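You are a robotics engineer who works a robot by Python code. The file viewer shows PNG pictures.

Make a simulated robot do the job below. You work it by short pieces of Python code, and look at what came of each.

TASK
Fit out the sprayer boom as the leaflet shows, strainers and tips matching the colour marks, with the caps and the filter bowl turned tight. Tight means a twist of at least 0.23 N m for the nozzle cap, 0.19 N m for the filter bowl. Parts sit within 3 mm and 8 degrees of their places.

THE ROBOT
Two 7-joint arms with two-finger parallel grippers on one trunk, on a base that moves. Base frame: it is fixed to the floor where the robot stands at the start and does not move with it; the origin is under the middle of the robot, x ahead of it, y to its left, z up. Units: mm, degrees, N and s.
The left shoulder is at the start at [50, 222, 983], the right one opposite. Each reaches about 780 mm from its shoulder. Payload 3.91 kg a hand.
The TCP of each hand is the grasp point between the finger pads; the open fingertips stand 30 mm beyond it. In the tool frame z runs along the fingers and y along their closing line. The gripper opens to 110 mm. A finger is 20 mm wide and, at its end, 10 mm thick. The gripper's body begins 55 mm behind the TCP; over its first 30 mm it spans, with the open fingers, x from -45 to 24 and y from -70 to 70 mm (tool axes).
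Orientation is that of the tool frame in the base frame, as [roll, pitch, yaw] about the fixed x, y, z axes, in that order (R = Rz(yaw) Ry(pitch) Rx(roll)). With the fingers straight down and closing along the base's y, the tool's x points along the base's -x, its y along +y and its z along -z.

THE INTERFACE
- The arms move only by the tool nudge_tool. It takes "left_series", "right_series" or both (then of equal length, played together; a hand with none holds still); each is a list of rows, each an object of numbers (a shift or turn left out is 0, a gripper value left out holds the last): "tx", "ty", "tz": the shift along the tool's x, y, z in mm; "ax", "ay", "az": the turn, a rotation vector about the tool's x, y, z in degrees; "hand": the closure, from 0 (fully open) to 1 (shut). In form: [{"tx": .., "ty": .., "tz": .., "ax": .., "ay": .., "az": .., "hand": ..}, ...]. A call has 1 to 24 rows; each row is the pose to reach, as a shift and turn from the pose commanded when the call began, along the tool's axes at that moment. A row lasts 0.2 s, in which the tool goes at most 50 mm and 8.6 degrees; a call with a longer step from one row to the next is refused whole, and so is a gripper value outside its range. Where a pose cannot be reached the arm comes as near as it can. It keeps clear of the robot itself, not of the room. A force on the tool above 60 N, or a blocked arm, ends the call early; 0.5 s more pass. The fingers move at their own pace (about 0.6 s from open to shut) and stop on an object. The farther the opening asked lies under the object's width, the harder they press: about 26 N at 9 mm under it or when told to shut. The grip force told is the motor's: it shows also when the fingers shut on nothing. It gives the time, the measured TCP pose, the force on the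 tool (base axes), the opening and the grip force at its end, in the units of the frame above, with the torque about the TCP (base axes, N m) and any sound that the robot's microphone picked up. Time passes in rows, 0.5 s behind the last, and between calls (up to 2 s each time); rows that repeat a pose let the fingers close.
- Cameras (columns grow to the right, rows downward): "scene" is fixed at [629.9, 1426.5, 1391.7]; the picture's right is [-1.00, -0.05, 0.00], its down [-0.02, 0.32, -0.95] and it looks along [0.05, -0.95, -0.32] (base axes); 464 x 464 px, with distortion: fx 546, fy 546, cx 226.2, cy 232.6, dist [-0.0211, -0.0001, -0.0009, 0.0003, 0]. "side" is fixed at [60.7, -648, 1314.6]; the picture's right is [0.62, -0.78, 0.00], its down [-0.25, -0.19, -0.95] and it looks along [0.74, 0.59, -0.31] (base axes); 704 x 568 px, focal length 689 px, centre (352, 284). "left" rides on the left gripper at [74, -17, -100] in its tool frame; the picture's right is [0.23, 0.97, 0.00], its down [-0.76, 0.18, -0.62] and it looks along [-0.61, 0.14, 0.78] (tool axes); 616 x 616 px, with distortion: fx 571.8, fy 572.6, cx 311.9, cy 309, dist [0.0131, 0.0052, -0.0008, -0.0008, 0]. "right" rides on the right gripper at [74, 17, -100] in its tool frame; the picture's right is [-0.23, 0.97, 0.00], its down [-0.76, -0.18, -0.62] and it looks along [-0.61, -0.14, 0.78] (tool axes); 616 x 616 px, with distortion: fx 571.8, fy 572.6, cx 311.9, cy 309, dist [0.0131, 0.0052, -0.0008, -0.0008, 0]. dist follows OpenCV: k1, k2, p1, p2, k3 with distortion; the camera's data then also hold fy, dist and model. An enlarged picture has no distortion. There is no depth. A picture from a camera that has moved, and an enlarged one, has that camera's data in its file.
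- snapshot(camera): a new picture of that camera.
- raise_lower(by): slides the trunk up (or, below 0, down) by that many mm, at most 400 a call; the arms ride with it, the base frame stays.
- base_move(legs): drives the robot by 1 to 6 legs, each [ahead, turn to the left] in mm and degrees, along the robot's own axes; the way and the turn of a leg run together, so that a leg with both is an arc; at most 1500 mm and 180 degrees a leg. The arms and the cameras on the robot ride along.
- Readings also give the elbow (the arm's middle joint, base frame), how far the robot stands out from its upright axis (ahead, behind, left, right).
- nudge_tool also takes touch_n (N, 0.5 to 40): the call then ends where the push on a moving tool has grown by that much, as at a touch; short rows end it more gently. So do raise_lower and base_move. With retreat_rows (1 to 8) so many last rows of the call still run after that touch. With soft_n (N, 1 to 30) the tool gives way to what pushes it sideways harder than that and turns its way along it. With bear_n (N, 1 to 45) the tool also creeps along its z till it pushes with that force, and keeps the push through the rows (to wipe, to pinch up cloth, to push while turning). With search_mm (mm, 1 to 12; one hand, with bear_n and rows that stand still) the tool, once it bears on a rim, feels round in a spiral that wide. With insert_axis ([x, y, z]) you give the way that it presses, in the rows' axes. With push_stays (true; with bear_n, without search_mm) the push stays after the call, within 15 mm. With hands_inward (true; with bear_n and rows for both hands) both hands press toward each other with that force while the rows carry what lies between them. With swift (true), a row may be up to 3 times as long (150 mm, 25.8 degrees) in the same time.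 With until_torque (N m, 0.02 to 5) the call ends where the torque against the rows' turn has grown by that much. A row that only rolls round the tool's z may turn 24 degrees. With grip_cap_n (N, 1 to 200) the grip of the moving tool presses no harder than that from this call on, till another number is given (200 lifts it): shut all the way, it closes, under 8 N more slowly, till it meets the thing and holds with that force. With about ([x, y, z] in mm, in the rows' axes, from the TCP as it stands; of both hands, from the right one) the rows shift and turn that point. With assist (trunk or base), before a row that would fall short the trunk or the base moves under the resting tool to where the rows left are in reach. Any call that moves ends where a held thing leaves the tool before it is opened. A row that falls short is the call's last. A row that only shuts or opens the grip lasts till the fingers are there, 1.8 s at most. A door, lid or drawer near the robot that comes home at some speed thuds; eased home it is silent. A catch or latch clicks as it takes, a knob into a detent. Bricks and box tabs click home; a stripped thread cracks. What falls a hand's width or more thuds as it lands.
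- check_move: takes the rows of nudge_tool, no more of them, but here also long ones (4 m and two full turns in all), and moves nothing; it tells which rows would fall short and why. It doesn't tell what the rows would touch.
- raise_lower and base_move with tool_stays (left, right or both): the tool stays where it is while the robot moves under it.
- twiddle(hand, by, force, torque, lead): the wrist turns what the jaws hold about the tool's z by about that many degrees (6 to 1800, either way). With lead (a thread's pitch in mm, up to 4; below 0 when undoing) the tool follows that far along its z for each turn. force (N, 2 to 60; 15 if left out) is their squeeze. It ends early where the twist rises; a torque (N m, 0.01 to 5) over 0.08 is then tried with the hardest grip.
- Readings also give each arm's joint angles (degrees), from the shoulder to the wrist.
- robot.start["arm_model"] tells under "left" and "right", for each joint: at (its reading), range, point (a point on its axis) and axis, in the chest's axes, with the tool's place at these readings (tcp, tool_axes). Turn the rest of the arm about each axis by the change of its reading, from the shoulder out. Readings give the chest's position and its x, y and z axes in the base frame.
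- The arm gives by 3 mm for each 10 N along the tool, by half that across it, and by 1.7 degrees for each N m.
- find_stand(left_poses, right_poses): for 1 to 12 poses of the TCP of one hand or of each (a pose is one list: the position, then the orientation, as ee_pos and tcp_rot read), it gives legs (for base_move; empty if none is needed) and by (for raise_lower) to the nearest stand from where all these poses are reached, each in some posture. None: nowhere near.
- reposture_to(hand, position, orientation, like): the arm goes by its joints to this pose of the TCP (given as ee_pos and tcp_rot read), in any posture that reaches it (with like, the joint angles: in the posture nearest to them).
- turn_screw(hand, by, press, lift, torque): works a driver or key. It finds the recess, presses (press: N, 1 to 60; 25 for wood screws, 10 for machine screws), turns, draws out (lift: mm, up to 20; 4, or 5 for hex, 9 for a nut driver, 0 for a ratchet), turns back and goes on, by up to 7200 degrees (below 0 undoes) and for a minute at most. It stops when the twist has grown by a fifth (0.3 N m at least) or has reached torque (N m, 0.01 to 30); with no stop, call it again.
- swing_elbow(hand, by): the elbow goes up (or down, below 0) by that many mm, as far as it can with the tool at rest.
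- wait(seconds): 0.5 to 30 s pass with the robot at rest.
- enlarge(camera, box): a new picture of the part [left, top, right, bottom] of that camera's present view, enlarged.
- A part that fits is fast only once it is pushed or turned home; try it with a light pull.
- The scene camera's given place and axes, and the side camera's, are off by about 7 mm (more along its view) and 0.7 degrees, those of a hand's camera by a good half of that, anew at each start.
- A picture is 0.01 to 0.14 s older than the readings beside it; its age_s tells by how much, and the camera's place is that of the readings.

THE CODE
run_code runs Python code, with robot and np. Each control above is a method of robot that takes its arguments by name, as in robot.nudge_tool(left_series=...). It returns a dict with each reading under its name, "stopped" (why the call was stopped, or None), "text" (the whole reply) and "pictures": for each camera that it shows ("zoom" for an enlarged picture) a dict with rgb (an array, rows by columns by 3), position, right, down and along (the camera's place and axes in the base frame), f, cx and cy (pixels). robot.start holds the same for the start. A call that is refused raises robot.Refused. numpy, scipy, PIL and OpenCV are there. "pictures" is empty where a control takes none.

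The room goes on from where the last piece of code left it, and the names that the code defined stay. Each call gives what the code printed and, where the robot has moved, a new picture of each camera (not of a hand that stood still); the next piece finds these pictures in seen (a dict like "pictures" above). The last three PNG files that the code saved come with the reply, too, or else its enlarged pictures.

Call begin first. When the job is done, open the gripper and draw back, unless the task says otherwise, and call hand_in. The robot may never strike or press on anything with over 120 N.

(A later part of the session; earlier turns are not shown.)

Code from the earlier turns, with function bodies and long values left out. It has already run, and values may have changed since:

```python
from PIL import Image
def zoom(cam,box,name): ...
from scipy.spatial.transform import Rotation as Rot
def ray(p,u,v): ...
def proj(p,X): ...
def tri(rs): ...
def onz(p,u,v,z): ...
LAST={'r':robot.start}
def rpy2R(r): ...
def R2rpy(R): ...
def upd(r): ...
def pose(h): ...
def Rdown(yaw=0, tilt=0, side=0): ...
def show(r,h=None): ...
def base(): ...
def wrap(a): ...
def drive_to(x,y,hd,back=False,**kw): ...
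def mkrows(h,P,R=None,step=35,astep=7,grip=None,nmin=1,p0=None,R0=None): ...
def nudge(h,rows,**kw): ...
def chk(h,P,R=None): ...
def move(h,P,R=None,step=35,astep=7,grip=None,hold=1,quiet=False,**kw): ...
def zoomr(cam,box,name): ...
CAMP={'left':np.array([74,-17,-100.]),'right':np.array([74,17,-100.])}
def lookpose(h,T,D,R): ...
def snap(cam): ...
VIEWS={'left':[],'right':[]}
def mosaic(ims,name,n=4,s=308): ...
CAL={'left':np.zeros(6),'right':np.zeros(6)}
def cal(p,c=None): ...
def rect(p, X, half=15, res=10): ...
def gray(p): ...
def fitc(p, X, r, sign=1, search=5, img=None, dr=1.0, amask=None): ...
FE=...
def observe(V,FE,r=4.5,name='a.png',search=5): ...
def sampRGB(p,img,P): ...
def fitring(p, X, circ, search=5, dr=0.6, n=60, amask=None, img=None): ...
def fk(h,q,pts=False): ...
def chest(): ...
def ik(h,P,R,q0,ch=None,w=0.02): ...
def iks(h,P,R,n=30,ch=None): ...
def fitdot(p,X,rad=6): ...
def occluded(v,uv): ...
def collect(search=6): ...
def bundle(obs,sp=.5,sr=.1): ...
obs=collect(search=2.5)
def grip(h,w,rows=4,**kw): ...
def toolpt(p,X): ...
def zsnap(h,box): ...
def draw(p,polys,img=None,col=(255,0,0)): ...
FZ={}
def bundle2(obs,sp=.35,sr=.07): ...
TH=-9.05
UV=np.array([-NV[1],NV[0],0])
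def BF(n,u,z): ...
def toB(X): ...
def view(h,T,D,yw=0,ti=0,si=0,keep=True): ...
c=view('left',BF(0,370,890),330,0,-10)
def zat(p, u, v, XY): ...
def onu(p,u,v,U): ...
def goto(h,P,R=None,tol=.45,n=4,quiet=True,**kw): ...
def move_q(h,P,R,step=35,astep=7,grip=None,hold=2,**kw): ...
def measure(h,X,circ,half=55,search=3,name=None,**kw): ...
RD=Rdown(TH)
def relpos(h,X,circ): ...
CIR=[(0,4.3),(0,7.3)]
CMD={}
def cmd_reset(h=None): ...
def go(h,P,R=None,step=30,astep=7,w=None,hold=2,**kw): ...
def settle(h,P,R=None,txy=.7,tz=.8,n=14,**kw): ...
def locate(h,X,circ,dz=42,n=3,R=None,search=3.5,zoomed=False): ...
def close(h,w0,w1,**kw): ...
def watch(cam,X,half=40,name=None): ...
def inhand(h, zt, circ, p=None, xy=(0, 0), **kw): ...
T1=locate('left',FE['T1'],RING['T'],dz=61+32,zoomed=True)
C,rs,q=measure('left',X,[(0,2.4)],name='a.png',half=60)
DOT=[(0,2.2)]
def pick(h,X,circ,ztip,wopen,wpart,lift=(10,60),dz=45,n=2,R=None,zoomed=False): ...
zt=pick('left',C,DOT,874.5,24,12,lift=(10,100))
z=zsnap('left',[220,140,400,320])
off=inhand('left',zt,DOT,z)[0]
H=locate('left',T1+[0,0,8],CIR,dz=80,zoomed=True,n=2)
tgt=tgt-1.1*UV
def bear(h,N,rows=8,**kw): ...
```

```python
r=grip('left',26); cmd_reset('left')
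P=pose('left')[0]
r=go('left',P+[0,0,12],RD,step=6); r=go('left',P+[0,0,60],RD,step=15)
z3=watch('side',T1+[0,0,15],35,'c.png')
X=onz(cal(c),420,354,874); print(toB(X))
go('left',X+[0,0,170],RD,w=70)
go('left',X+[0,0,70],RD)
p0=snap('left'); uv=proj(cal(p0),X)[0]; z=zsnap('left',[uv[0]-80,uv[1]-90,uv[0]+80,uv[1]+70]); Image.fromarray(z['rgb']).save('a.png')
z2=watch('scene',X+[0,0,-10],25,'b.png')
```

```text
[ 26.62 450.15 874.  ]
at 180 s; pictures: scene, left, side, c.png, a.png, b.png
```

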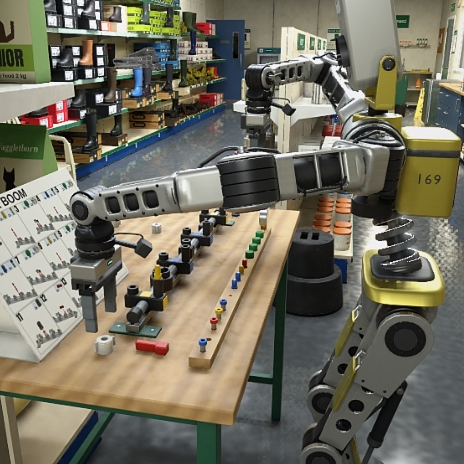

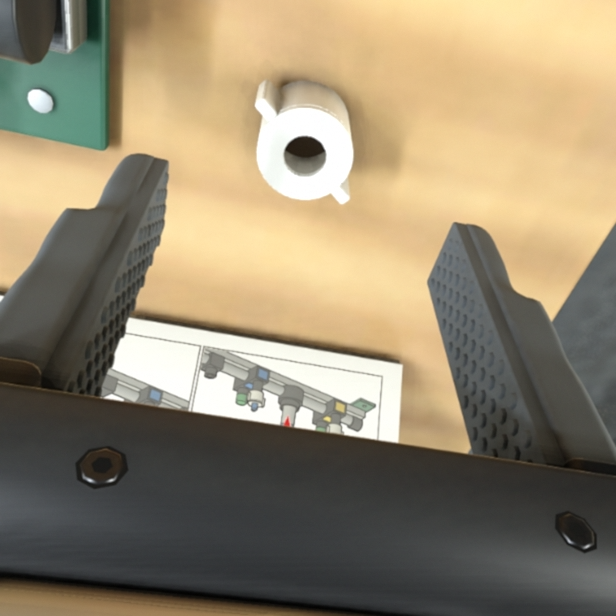

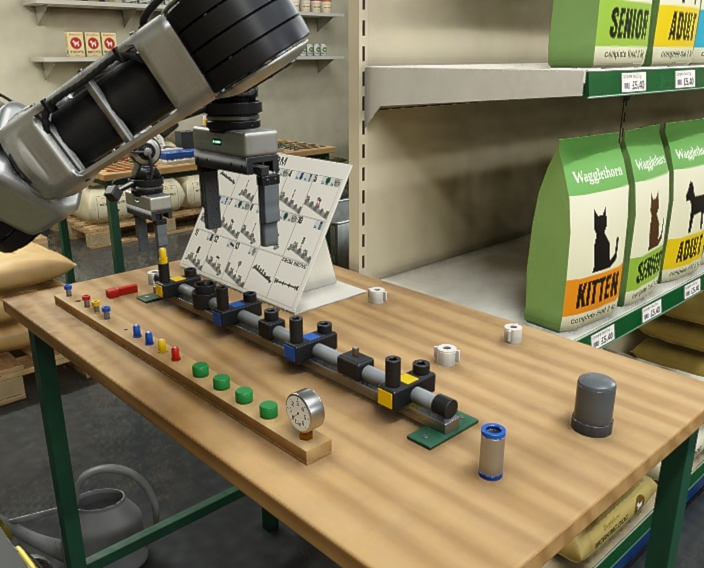

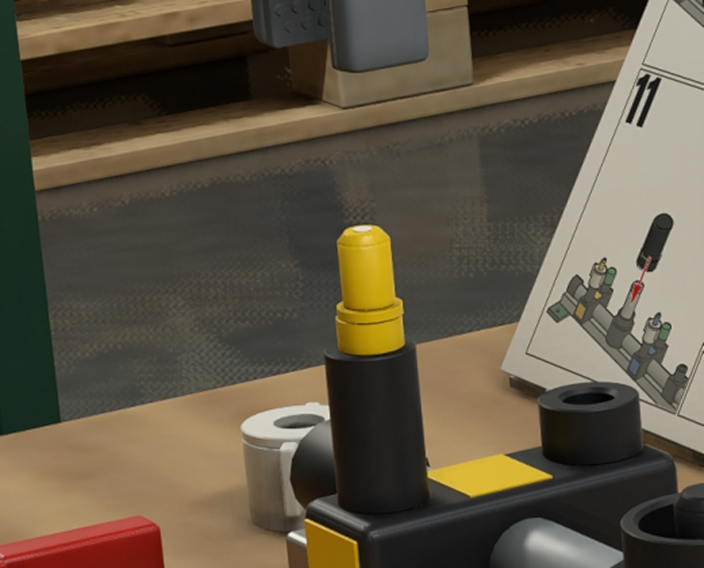

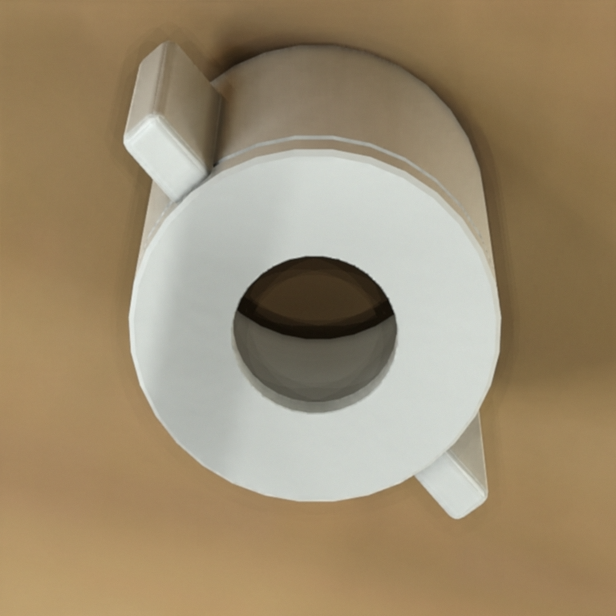

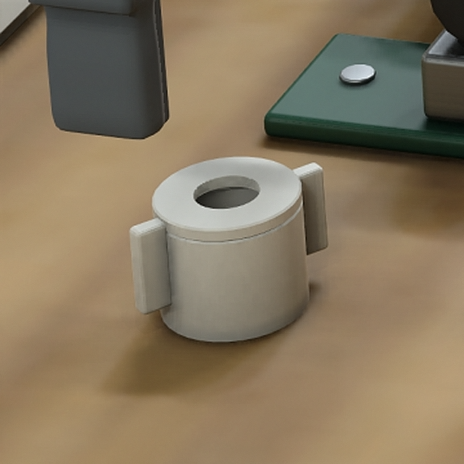

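```python
X,e=tri([ray(cal(z),315,334),ray(cal(z2),227,192)]); print(toB(X),e)
C,rs,q=fitring(cal(z),X,[(0,6.5),(0,14.5)],search=2,dr=1); print(toB(C),rs,q)
w1=onz(cal(z),140,128,X[2]-2); w2=onz(cal(z),474,506,X[2]-2); d=w2-w1; print(np.linalg.norm(d)/2,np.degrees(np.arctan2(d[1],d[0]))-TH,toB((w1+w2)/2))
print(zat(cal(z2),160,308,C),zat(cal(z2),309,300,C))
print('tip top',zat(cal(z3),362,229,FE['T1']),'flange top',zat(cal(z3),335,308,FE['T1']))
show(LAST['r'],'left')
print([l for l in LAST['r']['text'].split('\n') if 'allow' in l])
```

```text
[ 26.28 450.62 874.72] [1.1400874535578027, 1.1400874535579018]
[ 25.14 450.35 874.72] [ 6.54 14.77] 0.9083333333333333
20.72051020326844 52.83000066517134 [ 25.38 450.52 872.72]
(850.8, np.float64(-17.0)) (848.6, np.float64(12.6))
tip top (968.3, np.float64(0.4)) flange top (949.7, np.float64(-7.3))
t=179.9 stop=None
 left pos [910.9, 546.7, 942.3] rot [-180.0, 0.0, 170.9] F [-0.1, -0.7, 0.2] T [0.0, -0.02, 0.0] w 70.0 g 0.0 q [94.5, 52.8, -109.9, 69.8, -81.6, 75.7, -165.4]
["left joints allow a turn about the tool's z of: [0.0, -340.0]"]
at 180 s; pictures: none, as the robot has not moved
```

```python
CAPC=[(0,6.54),(0,14.75)]
RC=Rdown(TH+52.8)
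print(chk('left',C+[0,0,50],RC)['text'])
zt=pick('left',C,CAPC,854,46,29.5,lift=(10,130),R=RC,dz=48)
z=zsnap('left',[200,150,420,370]); Image.fromarray(z['rgb']).save('a.png')
off,rs,q=inhand('left',zt,CAPC,z); print(off,rs,q)
z2=watch('scene',pose('left')[0]-[0,0,20],30,'b.png')
```

```text
every row is in reach
  loc [ 24.62 449.72 874.72] [ 6.46 14.98] 0.75
  loc [ 24.64 449.69 874.72] [ 6.43 15.04] 0.74
settle 1 err [ 0.44 -0.33 -0.7 ] rot [179.9, 0.0, -136.3] F [0.0, 0.4, 0.7]
closed w 28.9 g 25.2 F [0.0, 0.1, -0.3] T [0.02, 0.04, 0.02] None
pull F [0.8, 0.8, 0.5] 28.9
lift F [0.6, 0.6, -0.3] 28.9 zt 8.583717568181669
[0.78 1.51 8.58] [ 6.65 14.7 ] 0.7416666666666667
at 192 s; pictures: scene, left, side, a.png, b.png
```

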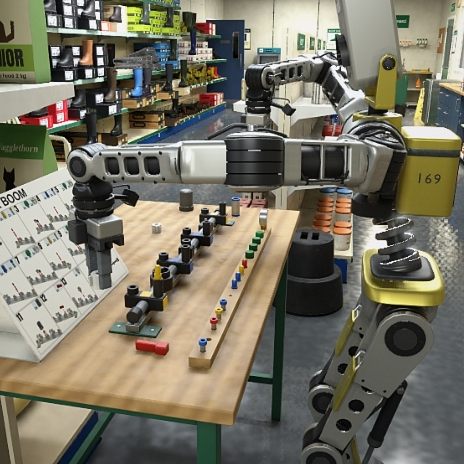

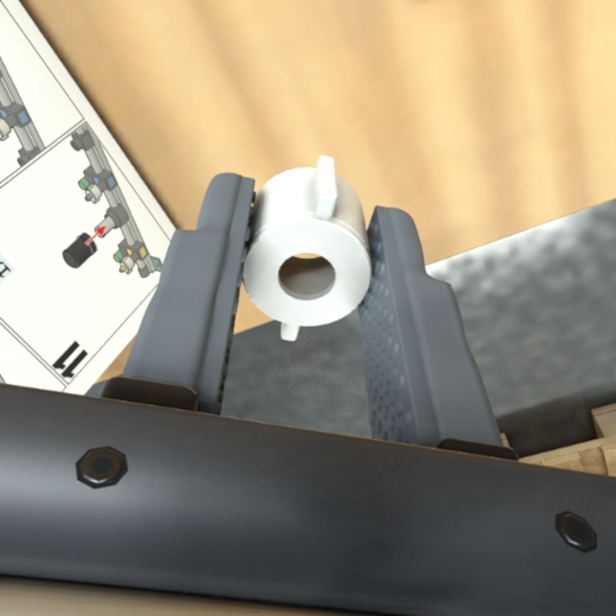

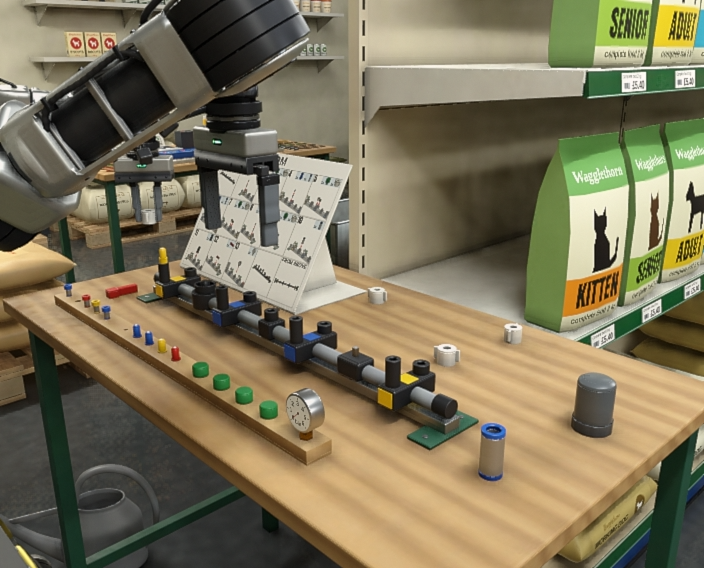

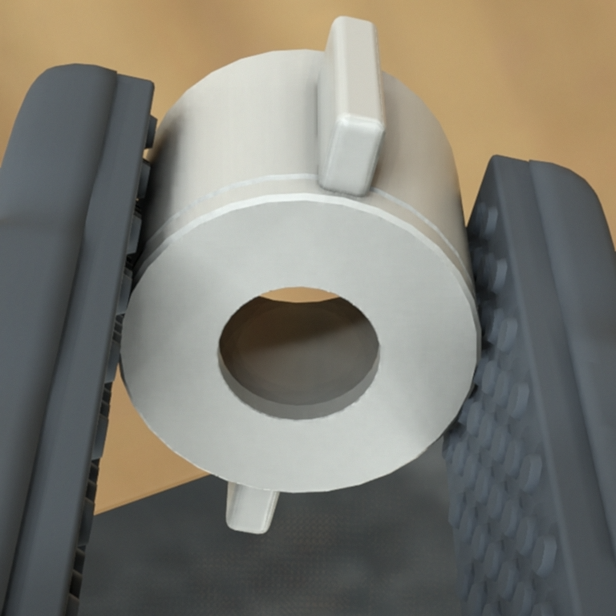

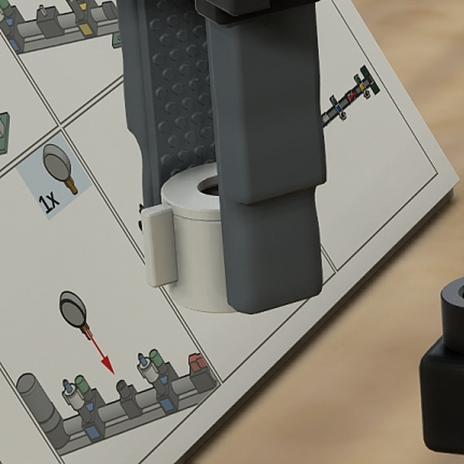

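```python
go('left',pose('left')[0]+[0,0,50])
TP=np.array([H[0],H[1],968.5])
go('left',TP+[0,0,100])
def allow(h): 
    return [l for l in LAST['r']['text'].split('\n') if l.startswith(h+' joints allow')], LAST['r'][h+'_joint angles']
print(allow('left'))
def spin(h,deg,step=12):
    n=int(np.ceil(abs(deg)/140))
    for i in range(n):
        R=Rot.from_euler('z',deg/n,degrees=True).as_matrix()@CMD[h][1]
        r=go(h,CMD[h][0].copy(),R,astep=8.3)
        if r['stopped']: break
    print(allow(h),r[h+'_tcp_rot']); return r
spin('left',270-52.8)
R1=Rdown(TH+270)
Tp=locate('left',TP,DOT,dz=80,R=R1,zoomed=True,n=3)
```

```text
(["left joints allow a turn about the tool's z of: [90.0, -260.0]"], [110.6, 49.5, -105.8, 98.0, -76.9, 88.3, -81.5])
(["left joints allow a turn about the tool's z of: [310.0, -40.0]"], [123.3, 45.5, -123.7, 98.3, -68.6, 78.9, 133.2]) [-179.9, -0.2, 81.0]
  loc [-29.01 298.79 968.5 ] [2.14] 1.0
  loc [-28.94 298.89 968.5 ] [2.14] 1.0
  loc [-28.95 298.92 968.5 ] [2.14] 1.0
at 203 s; pictures: scene, left, side, 405_zoom.png, 408_zoom.png, 411_zoom.png
```

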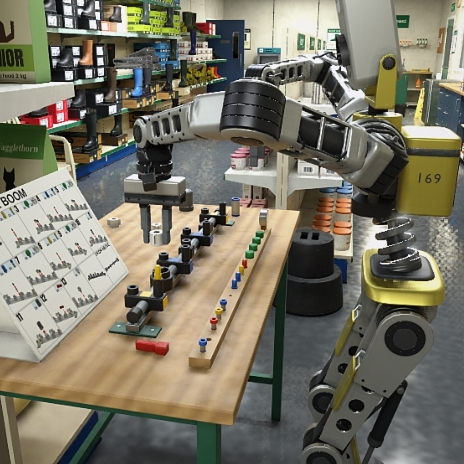

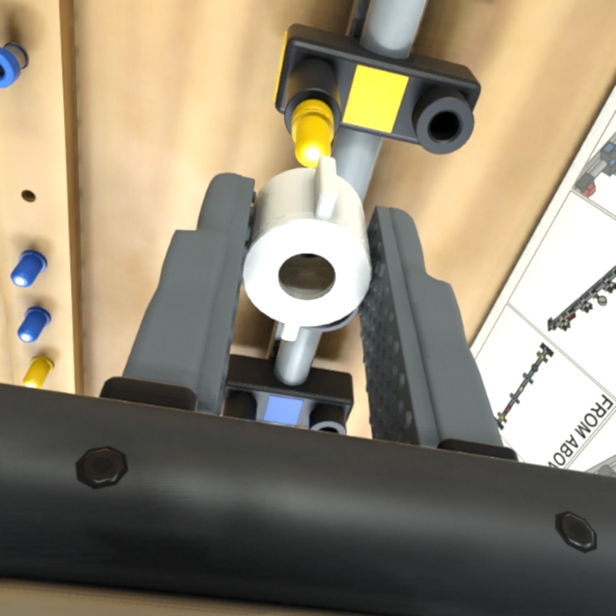

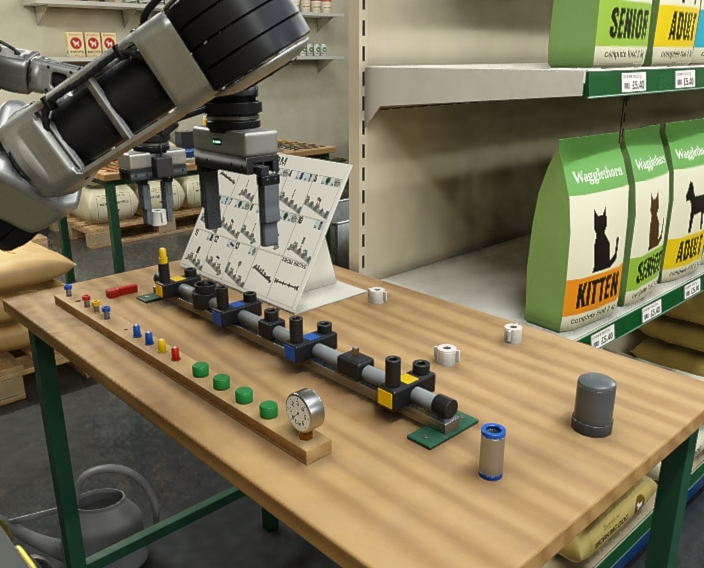

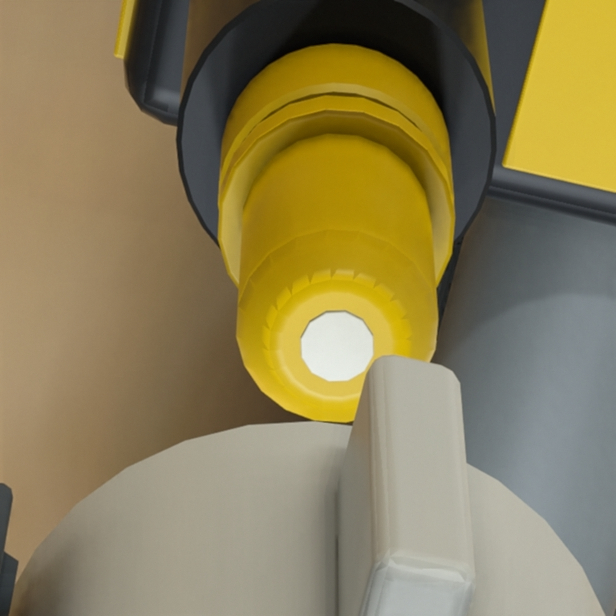

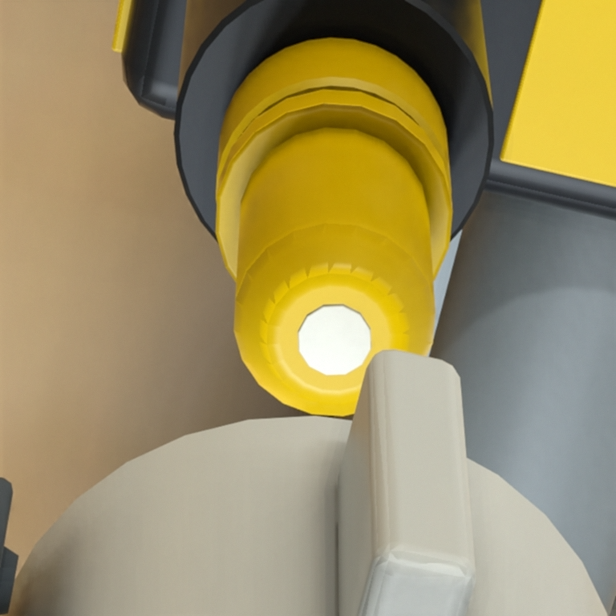

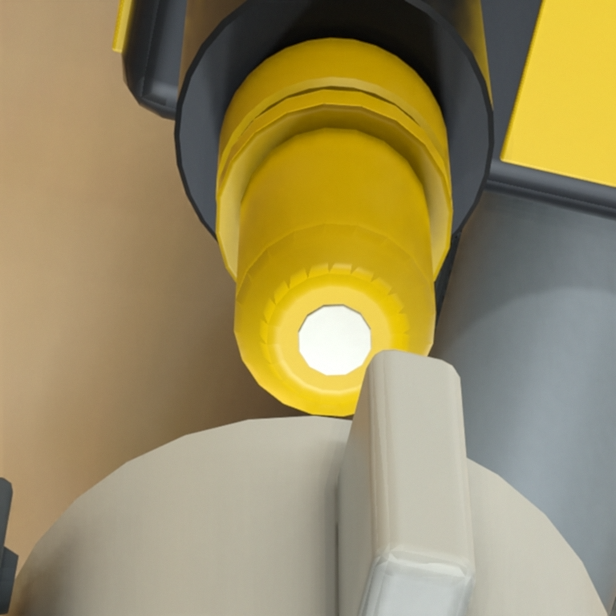

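```python
z=zsnap('left',[200,150,420,370]); off,rs,q=inhand('left',zt,CAPC,z); print(off,rs,q)
tgt=Tp-R1@np.array([off[0],off[1],0])
go('left',tgt+[0,0,45],R1,step=10)
r=settle('left',tgt+[0,0,39],R1,txy=.9,tz=1.5)
r=go('left',tgt+[0,0,zt+7],R1,step=4,touch_n=2.5); show(r,'left')
z=zsnap('left',[250,215,360,325]); Image.fromarray(z['rgb']).save('a.png')
z2=watch('scene',T1+[0,0,15],30,'b.png'); z3=watch('side',T1+[0,0,15],35,'c.png')
```

```text
[-0.43  0.27  8.58] [ 6.71 14.7 ] 0.8666666666666667
settle 1 err [0.39 0.03 0.5 ] rot [-179.9, -0.1, 80.9] F [0.1, 0.5, -0.9]
t=206.9 stop=None
 left pos [831.9, 405.5, 983.1] rot [179.8, 0.3, 80.8] F [-0.7, 0.1, -0.3] T [-0.01, 0.01, -0.02] w 28.8 g 24.9 q [112.9, 45.7, -125.2, 98.8, -76.2, 69.7, 134.8]
at 207 s; pictures: scene, left, side, a.png, b.png, c.png
```

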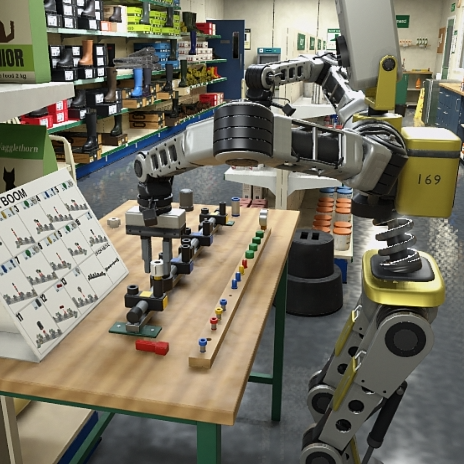

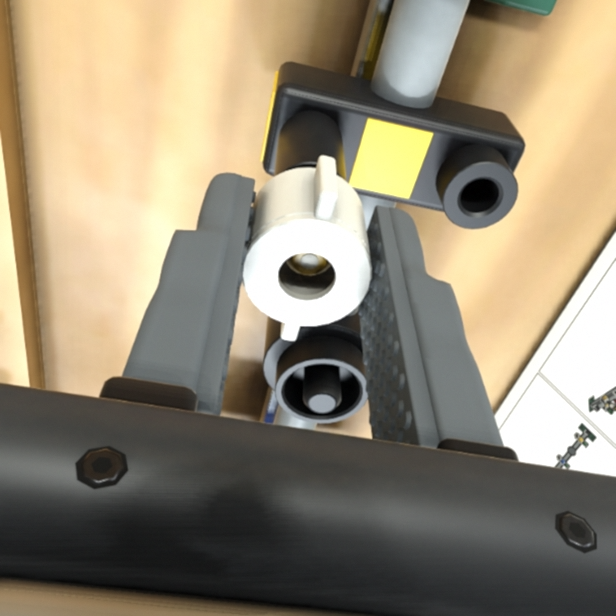

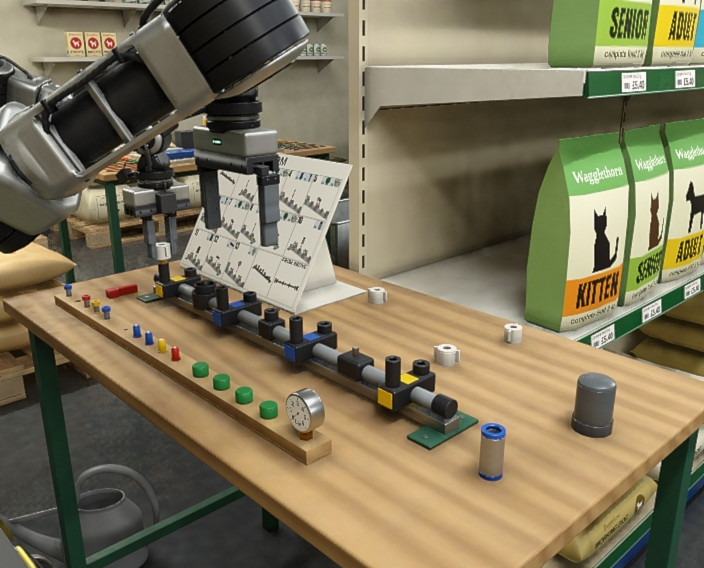

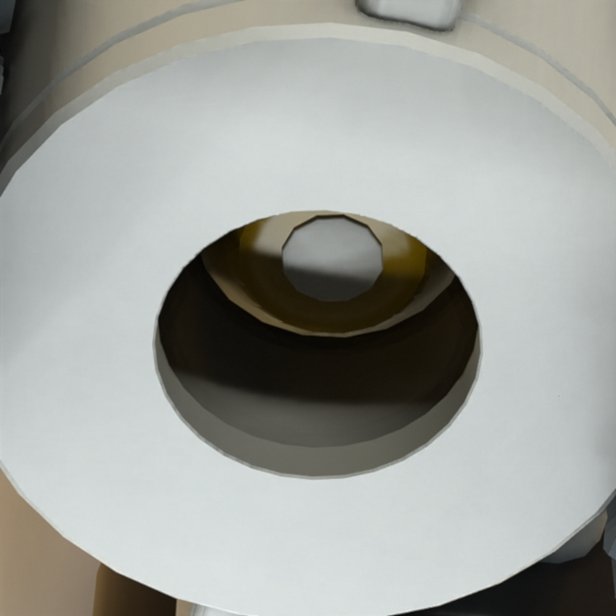

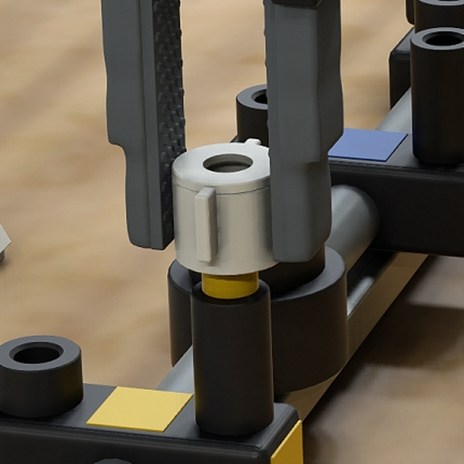

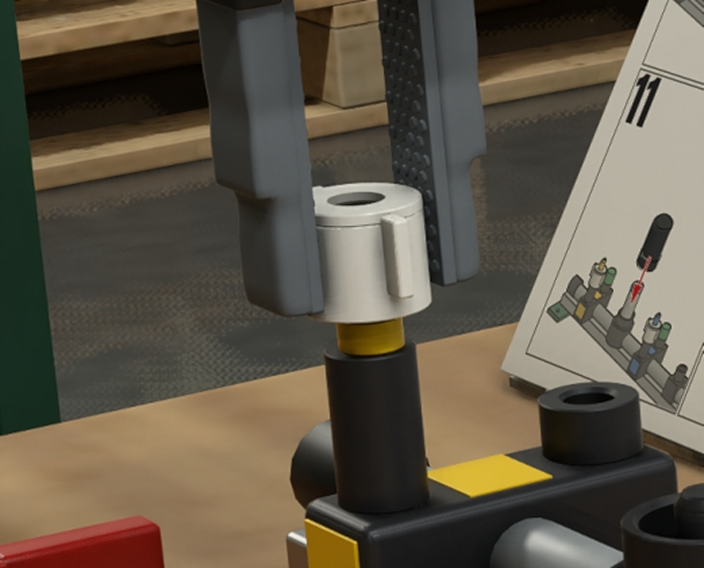

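```python
def rel(p):
    P,R=p['tool']; A=np.stack([p['right'],p['down'],p['along']],1)
    return R.T@(p['position']-P),R.T@A
for h in VIEWS:
    print(h,np.array([rel(v)[0] for v in VIEWS[h]]).mean(0),np.array([rel(v)[0] for v in VIEWS[h]]).std(0))
for k,v in FZ.items(): print(k,rel(v)[0],rel(v)[1][:,2]*100)
print(rel(z)[0],rel(z)[1][:,2]*100)
for i in range(3):
    p=snap('left'); print(p['position'],rel(p)[0]); 
r=upd(robot.wait(seconds=.5)); print(r['left_ee_pos']); p=snap('left'); print(p['position'],rel(p)[0])
r=upd(robot.wait(seconds=.5)); print(r['left_ee_pos']); p=snap('left'); print(p['position'],rel(p)[0])
```

```text
left [ 73.75 -17.22 -99.53] [0.84 1.11 0.37]
right [  73.97   16.01 -100.36] [1.27 0.98 1.03]
('left', 24, -1) [ 72.94 -18.12 -98.78] [-60.69  14.23  78.19]
('left', 24, 1) [ 72.94 -18.12 -98.78] [-60.69  14.23  78.19]
('left', 110, -1) [ 73.03 -18.13 -98.76] [-60.68  14.24  78.2 ]
('left', 110, 1) [ 73.03 -18.13 -98.76] [-60.68  14.24  78.2 ]
('right', 24, -1) [ 75.23  15.15 -99.58] [-60.65 -14.29  78.21]
('right', 24, 1) [ 75.23  15.15 -99.58] [-60.65 -14.29  78.21]
('right', 110, -1) [ 75.23  15.15 -99.58] [-60.66 -14.29  78.21]
('right', 110, 1) [ 75.23  15.15 -99.58] [-60.66 -14.29  78.21]
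[  73.42  -17.81 -100.25] [-60.76  14.02  78.18]
[ 825.8  481.4 1082.9] [  73.42  -17.81 -100.25]
[ 825.8  481.4 1082.9] [  73.42  -17.81 -100.25]
[ 825.8  481.4 1082.9] [  73.42  -17.81 -100.25]
[832.0, 405.5, 983.4]
[ 825.8  481.5 1083.1] [  73.51  -17.92 -100.15]
[832.0, 405.5, 983.4]
[ 825.9  481.5 1083.2] [  73.52  -17.82 -100.25]
at 208 s; pictures: scene, side
```

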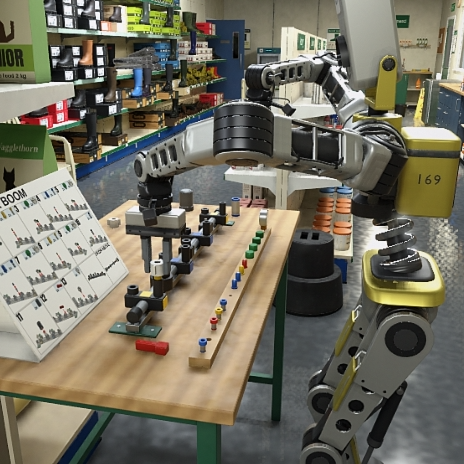

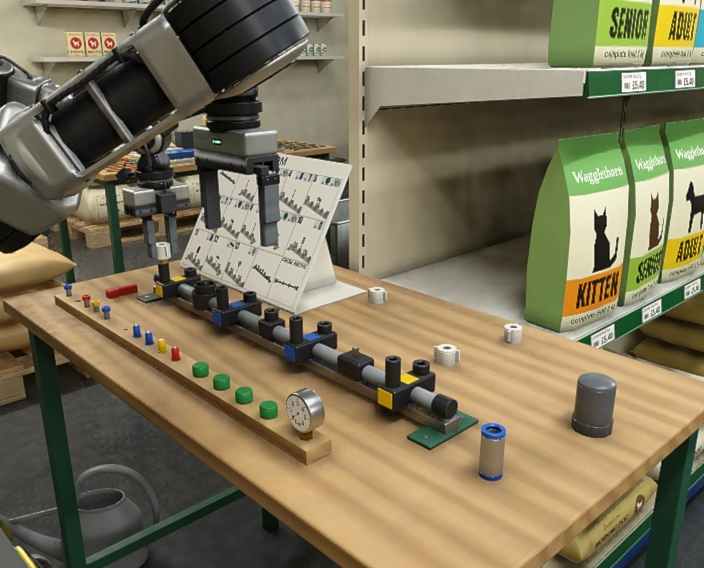

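```python
MOUNT={}
for h in VIEWS:
    MOUNT[h]=(CAMP[h],Rot.from_matrix(np.array([rel(v)[1] for v in VIEWS[h]])).mean().as_matrix())
    print(h,MOUNT[h][1].T*100, np.array([(Rot.from_matrix(rel(v)[1]@MOUNT[h][1].T).as_rotvec(degrees=True)) for v in VIEWS[h]]).std(0))
def toolof(p):
    h=p['cam']; A=np.stack([p['right'],p['down'],p['along']],1).astype(float); U,_,Vt=np.linalg.svd(A); A=U@Vt
    R=A@MOUNT[h][1].T; return np.array(p['position'])-R@MOUNT[h][0],R
def snap(cam):
    r=robot.snapshot(camera=cam); p=dict(r['pictures'][cam]); p['cam']=cam
    if cam in CAMP: p['tool']=toolof(p)
    return p
def zsnap(h,box):
    p=dict(robot.enlarge(camera=h,box=[int(b) for b in box])['pictures']['zoom']); p['cam']=h
    if h in CAMP: p['tool']=toolof(p)
    return p
for v in FZ.values(): v['tool']=toolof(v)
oldCAL={k:v.copy() for k,v in CAL.items()}
C_,F_,D_,s=bundle2(obs)
for n in F_: print(n,toB(F_[n]))
```

```text
left [[ 22.71  97.39   0.04]
 [-76.16  17.78 -62.31]
 [-60.69  14.12  78.21]] [0.04 0.1  0.07]
right [[-22.71  97.39   0.05]
 [-76.16 -17.73 -62.33]
 [-60.69 -14.2   78.2 ]] [0.08 0.09 0.09]
{'left': array([ 1.14, -0.52,  1.62, -0.1 , -0.08, -0.05]), 'right': array([ 3.29,  1.66,  1.65,  0.18, -0.03, -0.23])} [0.24 0.37 0.34 0.1  0.08 0.06 0.22 0.37 0.34 0.1  0.07 0.06] [10.16  4.26 29.67  9.82  0.88 29.93]
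{'G': array([812.55, 104.45, 917.99]), 'S2': array([856.46, 199.07, 914.85]), 'S3': array([824.91,   1.1 , 915.88]), 'T2': array([800.86, 207.84, 939.65]), 'T3': array([769.5 ,   9.88, 940.14]), 'pB1': array([679.14, 285.84, 889.59]), 'pB2': array([672.56, 244.06, 889.6 ]), 'pR': array([659.41, 160.86, 890.2 ])}
rms px 0.11179027619444916 view dev [0.28 0.3  0.24 0.06 0.05 0.03] [-2.2  -0.3  -0.26 -0.37  2.84  2.54 -0.54 -1.9  -1.31 -0.    0.93  0.98 -1.01 -1.47  0.03  0.15  0.21 -1.57 -1.42 -1.12 -0.85 -0.76  1.63  1.06 -1.66  0.74
  1.08 -0.59  1.53  2.2  -0.67  0.17  0.08 -0.08  1.04  0.69]
G [ -0.6  -1.  918. ]
S2 [ 27.9  99.4 914.9]
S3 [  27.9 -101.1  915.9]
T2 [-28.4  99.3 939.6]
T3 [ -28.2 -101.1  940.1]
pB1 [-160.9  157.2  889.6]
pB2 [-160.8  114.9  889.6]
pR [-160.7   30.7  890.2]
at 208 s; pictures: none, as the robot has not moved
```

```python
CAL.update(C_); FE.update(F_)
B0=np.array([812.93,104.45,0])
for k,u in zip((1,2,3,4),(300.6,100.2,-100.2,-300.6)):
    FE['T%d'%k]=BF(-28.1,u,940); FE['S%d'%k]=BF(28.1,u,915.4)
FE['G']=BF(0,0,918)
def tpose(h): return snap(h)['tool']
def go(h,P,R=None,step=30,astep=7,w=None,hold=2,**kw):
    P=np.array(P,float)
    if R is None: R=CMD[h][1]
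    for k in range(8):
        p0,R0,n=CMD[h]
        rows=mkrows(h,P,R,step,astep,None if w is None else 1-w/110,p0=p0,R0=R0); last=len(rows)+hold<=24
        rows=(rows+[rows[-1]]*hold) if last else rows[:22]
        r=nudge(h,rows,**kw)
        pm,Rm=mpose(h,r)
        if r['stopped'] or 'short' in r['text']:
            CMD[h]=[pm,Rm,1.]; print('STOP',r['stopped'],[l for l in r['text'].split('\n') if 'short' in l]); return r
        e=rows[-1]; d=np.array([e['tx'],e['ty'],e['tz']])
        p1=p0+R0@d; R1=R0@Rot.from_rotvec([e['ax'],e['ay'],e['az']],degrees=True).as_matrix()
        n=min(n,3 if np.linalg.norm(d)<60 else .7)+1
        if np.linalg.norm(pm-p1)>4.5: n=1.1
        LAST['inn']=pm-p1
        CMD[h]=[p1+(pm-p1)/n,R1@Rot.from_rotvec(Rot.from_matrix(R1.T@Rm).as_rotvec()/n).as_matrix(),n]
        if last: break
    return r
def mpose(h,r=None):
    r=r or LAST['r']; pics=r.get('pictures') or {}
    if h in pics: p=dict(pics[h]); p['cam']=h; a,Ra=toolof(p)
    else: a,Ra=snap(h)['tool']
    b,Rb=np.array(r[h+'_ee_pos']),rpy2R(r[h+'_tcp_rot'])
    return a*.85+b*.15,Ra
def cmd_reset(h=None):
    for k in ([h] if h else ['left','right']):
        P,R=mpose(k); CMD[k]=[P,R,1.]
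print(LAST['r']['pictures'].keys())
z=zsnap('left',[200,150,420,370]); off,rs,q=inhand('left',zt,CAPC,z); print('cap',off,rs,q)
P=mpose('left')[0]; print(P,CMD['left'][0])
z=zsnap('left',[250,215,360,325]); print('dot',inhand('left',P[2]-968.6,DOT,z))
```

```text
dict_keys([])
cap [-0.9  0.2  8.6] [ 6.7 14.7] 0.85
[831.2 405.1 983.7] [831.6 405.5 983.9]
dot (array([-0.6,  0.5, 15.1]), array([2.2]), 0.8166666666666667)
at 208 s; pictures: 429_zoom.png, 431_zoom.png
```

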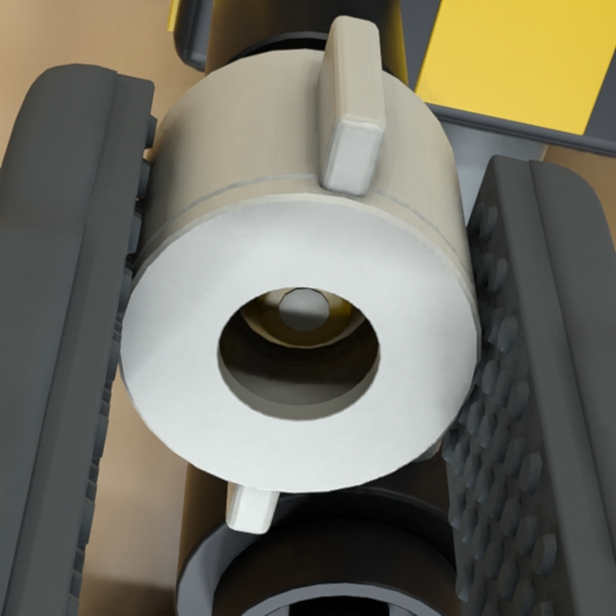

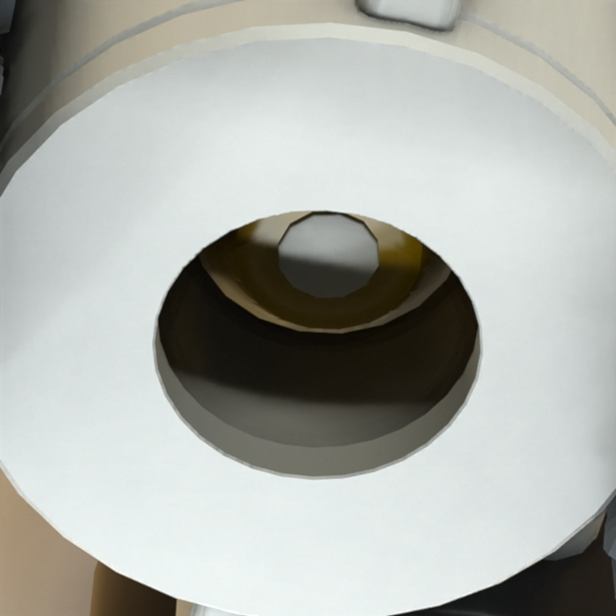

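```python
cmd_reset('left')
P,R=CMD['left'][0].copy(),CMD['left'][1].copy()
P2=P+R@np.array([.3,.3,0]); 
r=go('left',[P2[0],P2[1],977],R1,step=2,touch_n=3); show(r,'left'); print(mpose('left')[0])
if not r['stopped']:
    r=go('left',[P2[0],P2[1],960],R1,step=2,touch_n=3); show(r,'left'); print(mpose('left')[0])
z=zsnap('left',[200,150,420,370]); Image.fromarray(z['rgb']).save('a.png')
z2=watch('scene',T1+[0,0,15],30,'b.png'); z3=watch('side',T1+[0,0,15],35,'c.png')
```

```text
t=209.3 stop=None
 left pos [832.0, 407.2, 978.3] rot [-180.0, -0.2, 80.9] F [-0.2, -0.3, 1.2] T [0.0, 0.03, 0.03] w 28.8 g 25.3 q [112.2, 45.2, -125.5, 98.6, -76.8, 69.3, 135.2]
[831.  406.  977.4]
STOP stopped in row 8 (left hand): the force on the tool changed by as much as was asked; the commanded pose now lies on the row's line, as far along as the tool got []
t=211.5 stop=stopped in row 8 (left hand): the force on the tool changed by as much as was asked; the commanded pose now lies on the row's line, as far along as the tool got
 left pos [832.6, 406.1, 963.6] rot [-179.9, -0.3, 80.9] F [-3.3, 3.1, 1.4] T [0.06, 0.04, 0.01] w 28.9 g 26.2 q [110.4, 44.8, -125.9, 98.0, -77.9, 67.8, 135.4]
[831.2 406.4 963.1]
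at 212 s; pictures: scene, left, side, a.png, b.png, c.png
```

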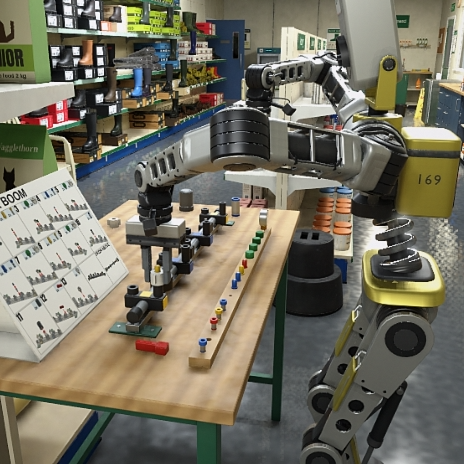

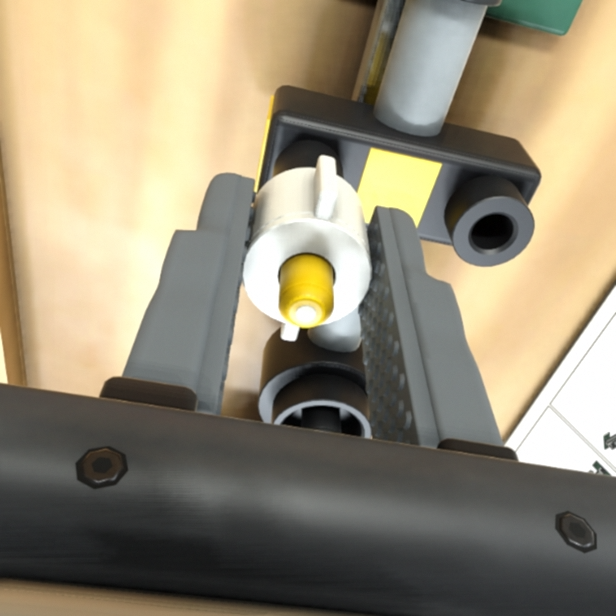

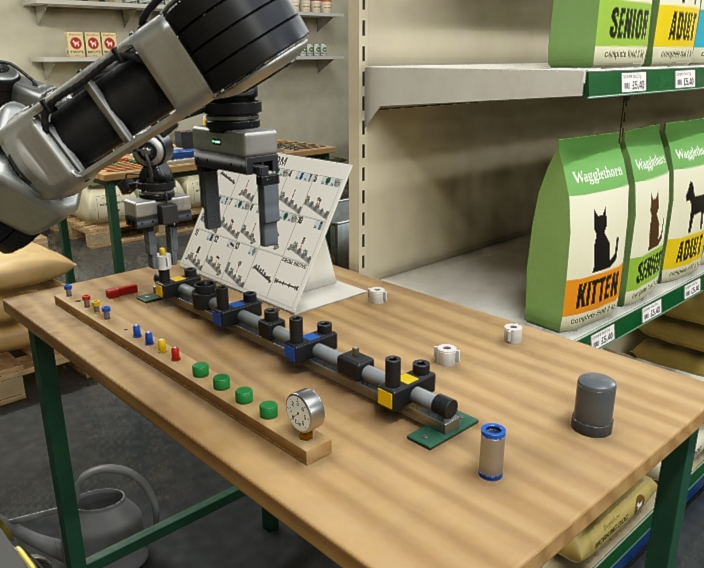

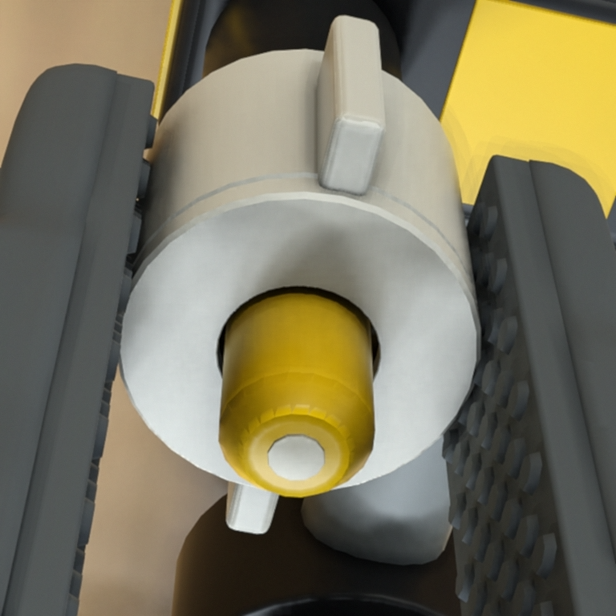

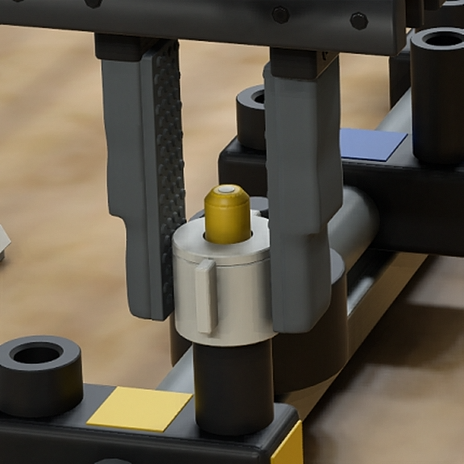

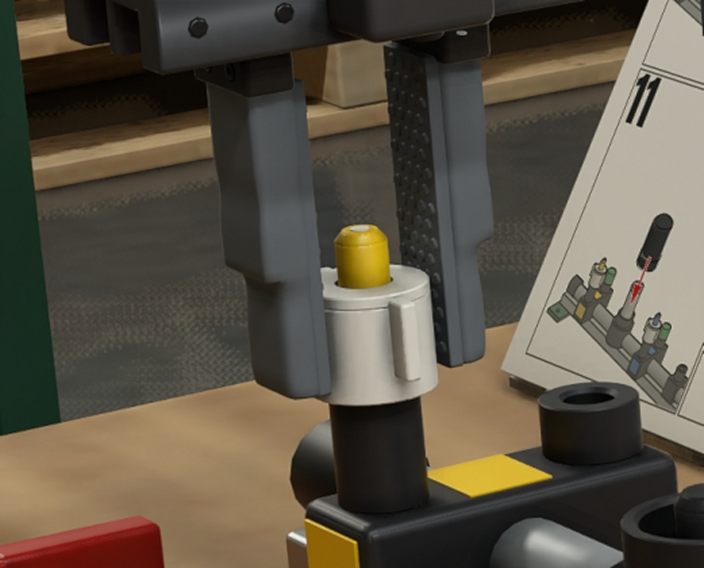

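```python
def extra(r): return [l for l in r['text'].split('\n') if not l.startswith(('left_','right_','time','trunk','robot x','stands','chest','left joints','right joints'))]
def yawof(h):
    R=pose(h)[1]; return np.degrees(np.arctan2(-R[1,0],-R[0,0]))
def turn(h,deg,per,off,N=5,until=None,hold=2):
    n=int(np.ceil(abs(deg)/per)); rows=[{'az':deg*(i+1)/n} for i in range(n)]; rows+=[rows[-1]]*hold
    kw={}
    if until: kw['until_torque']=until
    if N: kw['bear_n']=N
    y0=yawof(h)
    r=nudge(h,rows,about=[float(off[0]),float(off[1]),0.],**kw); cmd_reset(h)
    print('turned %.1f'%(-wrap(yawof(h)-y0)),'z %.1f'%CMD[h][0][2],'F',r[h+'_wrist_force'],'T',r[h+'_torque'],'w',r[h+'_gripper_width'],'j7',r[h+'_joint angles'][6],r['stopped'],extra(r))
    return r
r=bear('left',5,5)
for i in range(3):
    r=turn('left',45,6,off,until=.12)
    if r['stopped']: break
z=zsnap('left',[200,150,420,370]); Image.fromarray(z['rgb']).save('a.png')
```

```text
bear 5 moved [0. 0. 0.] z 963.6 F [-3.4, 5.4, 5.3] [-3.41, 5.21, 4.49] T [0.07, 0.07, -0.01] w 28.9 None []
turned 44.7 z 961.7 F [-3.7, 7.3, 5.6] T [-0.09, -0.05, 0.0] w 28.9 j7 91.3 None []
turned 29.4 z 960.2 F [-2.0, 1.4, 0.5] T [0.05, -0.04, -0.1] w 28.9 j7 62.2 stopped in row 7 (left hand): the torque grew by the amount asked; the commanded pose is now the measured one ['stopped in row 7 (left hand): the torque grew by the amount asked; the commanded pose is now the measured one']
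at 217 s; pictures: scene, left, side, a.png
```

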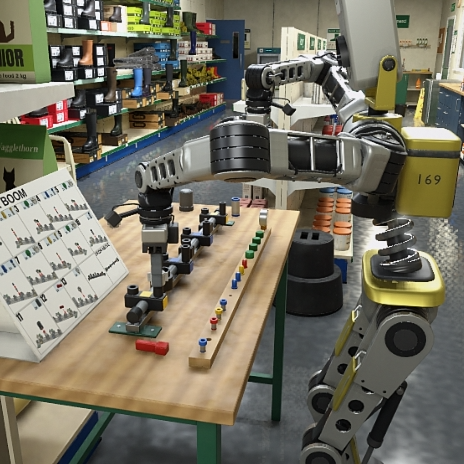

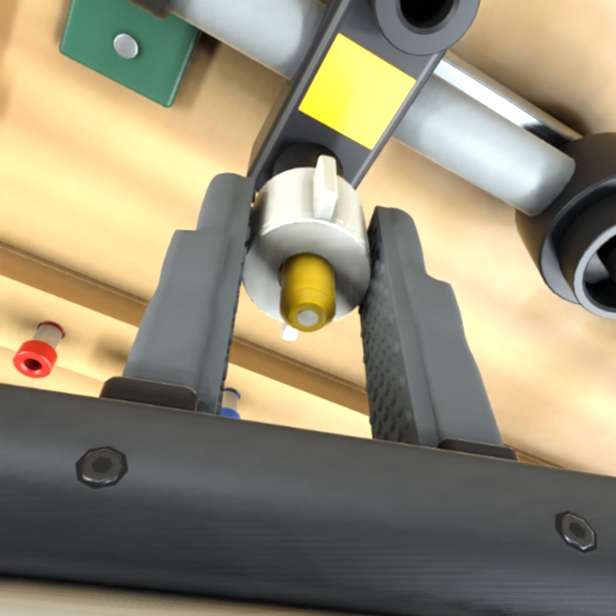

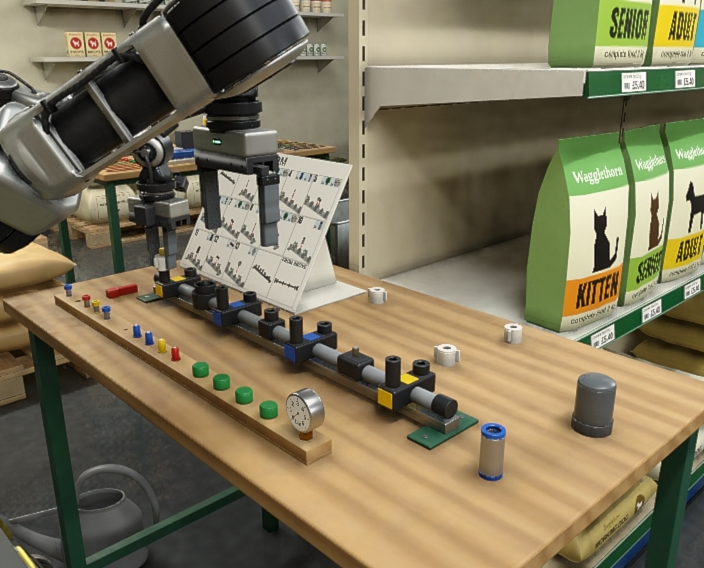

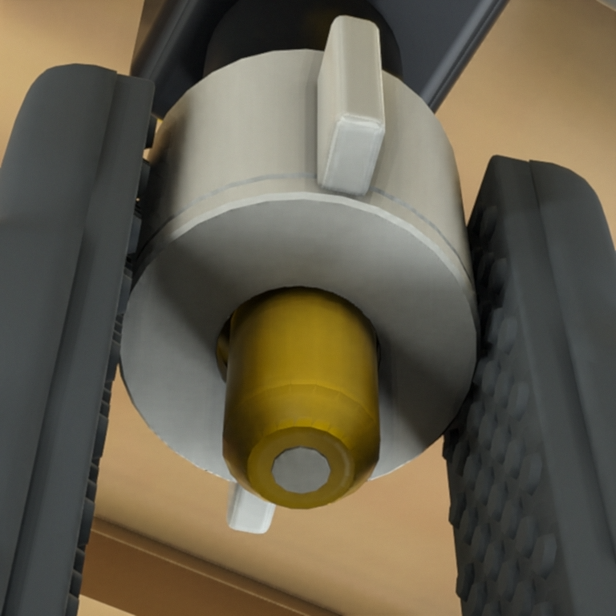

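```python
r=upd(robot.wait(seconds=1)); print(r['left_torque'],r['left_wrist_force'])
for i in range(8):
    r=turn('left',2,1,off,N=4,until=.3,hold=2)
    if r['stopped'] or abs(r['left_torque'][2])>.3: break
```

```text
[0.06, 0.08, -0.03] [-2.6, -0.2, 0.7]
turned 1.2 z 961.2 F [-4.4, 0.7, 2.5] T [0.02, -0.02, 0.11] w 28.9 j7 61.2 None []
turned 2.1 z 959.8 F [-3.4, 1.9, 4.4] T [-0.01, 0.02, 0.16] w 28.9 j7 59.0 None []
turned 2.0 z 961.2 F [-3.8, 1.7, 4.3] T [-0.02, 0.0, 0.19] w 28.9 j7 57.0 None []
turned 1.8 z 960.4 F [-3.8, 1.4, 3.9] T [0.04, 0.02, 0.24] w 28.9 j7 55.1 None []
turned 2.2 z 960.3 F [-4.0, 1.2, 3.3] T [0.05, 0.01, 0.22] w 28.9 j7 53.1 None []
turned 1.8 z 961.3 F [-4.8, 2.7, 3.8] T [0.04, 0.0, 0.27] w 28.9 j7 51.5 None []
turned 2.0 z 960.8 F [-3.9, 2.3, 4.1] T [0.04, -0.01, 0.25] w 28.9 j7 49.4 None []
turned 1.9 z 960.8 F [-4.0, 2.8, 4.6] T [0.02, 0.04, 0.25] w 28.9 j7 47.6 None []
at 226 s; pictures: scene, left, side
```

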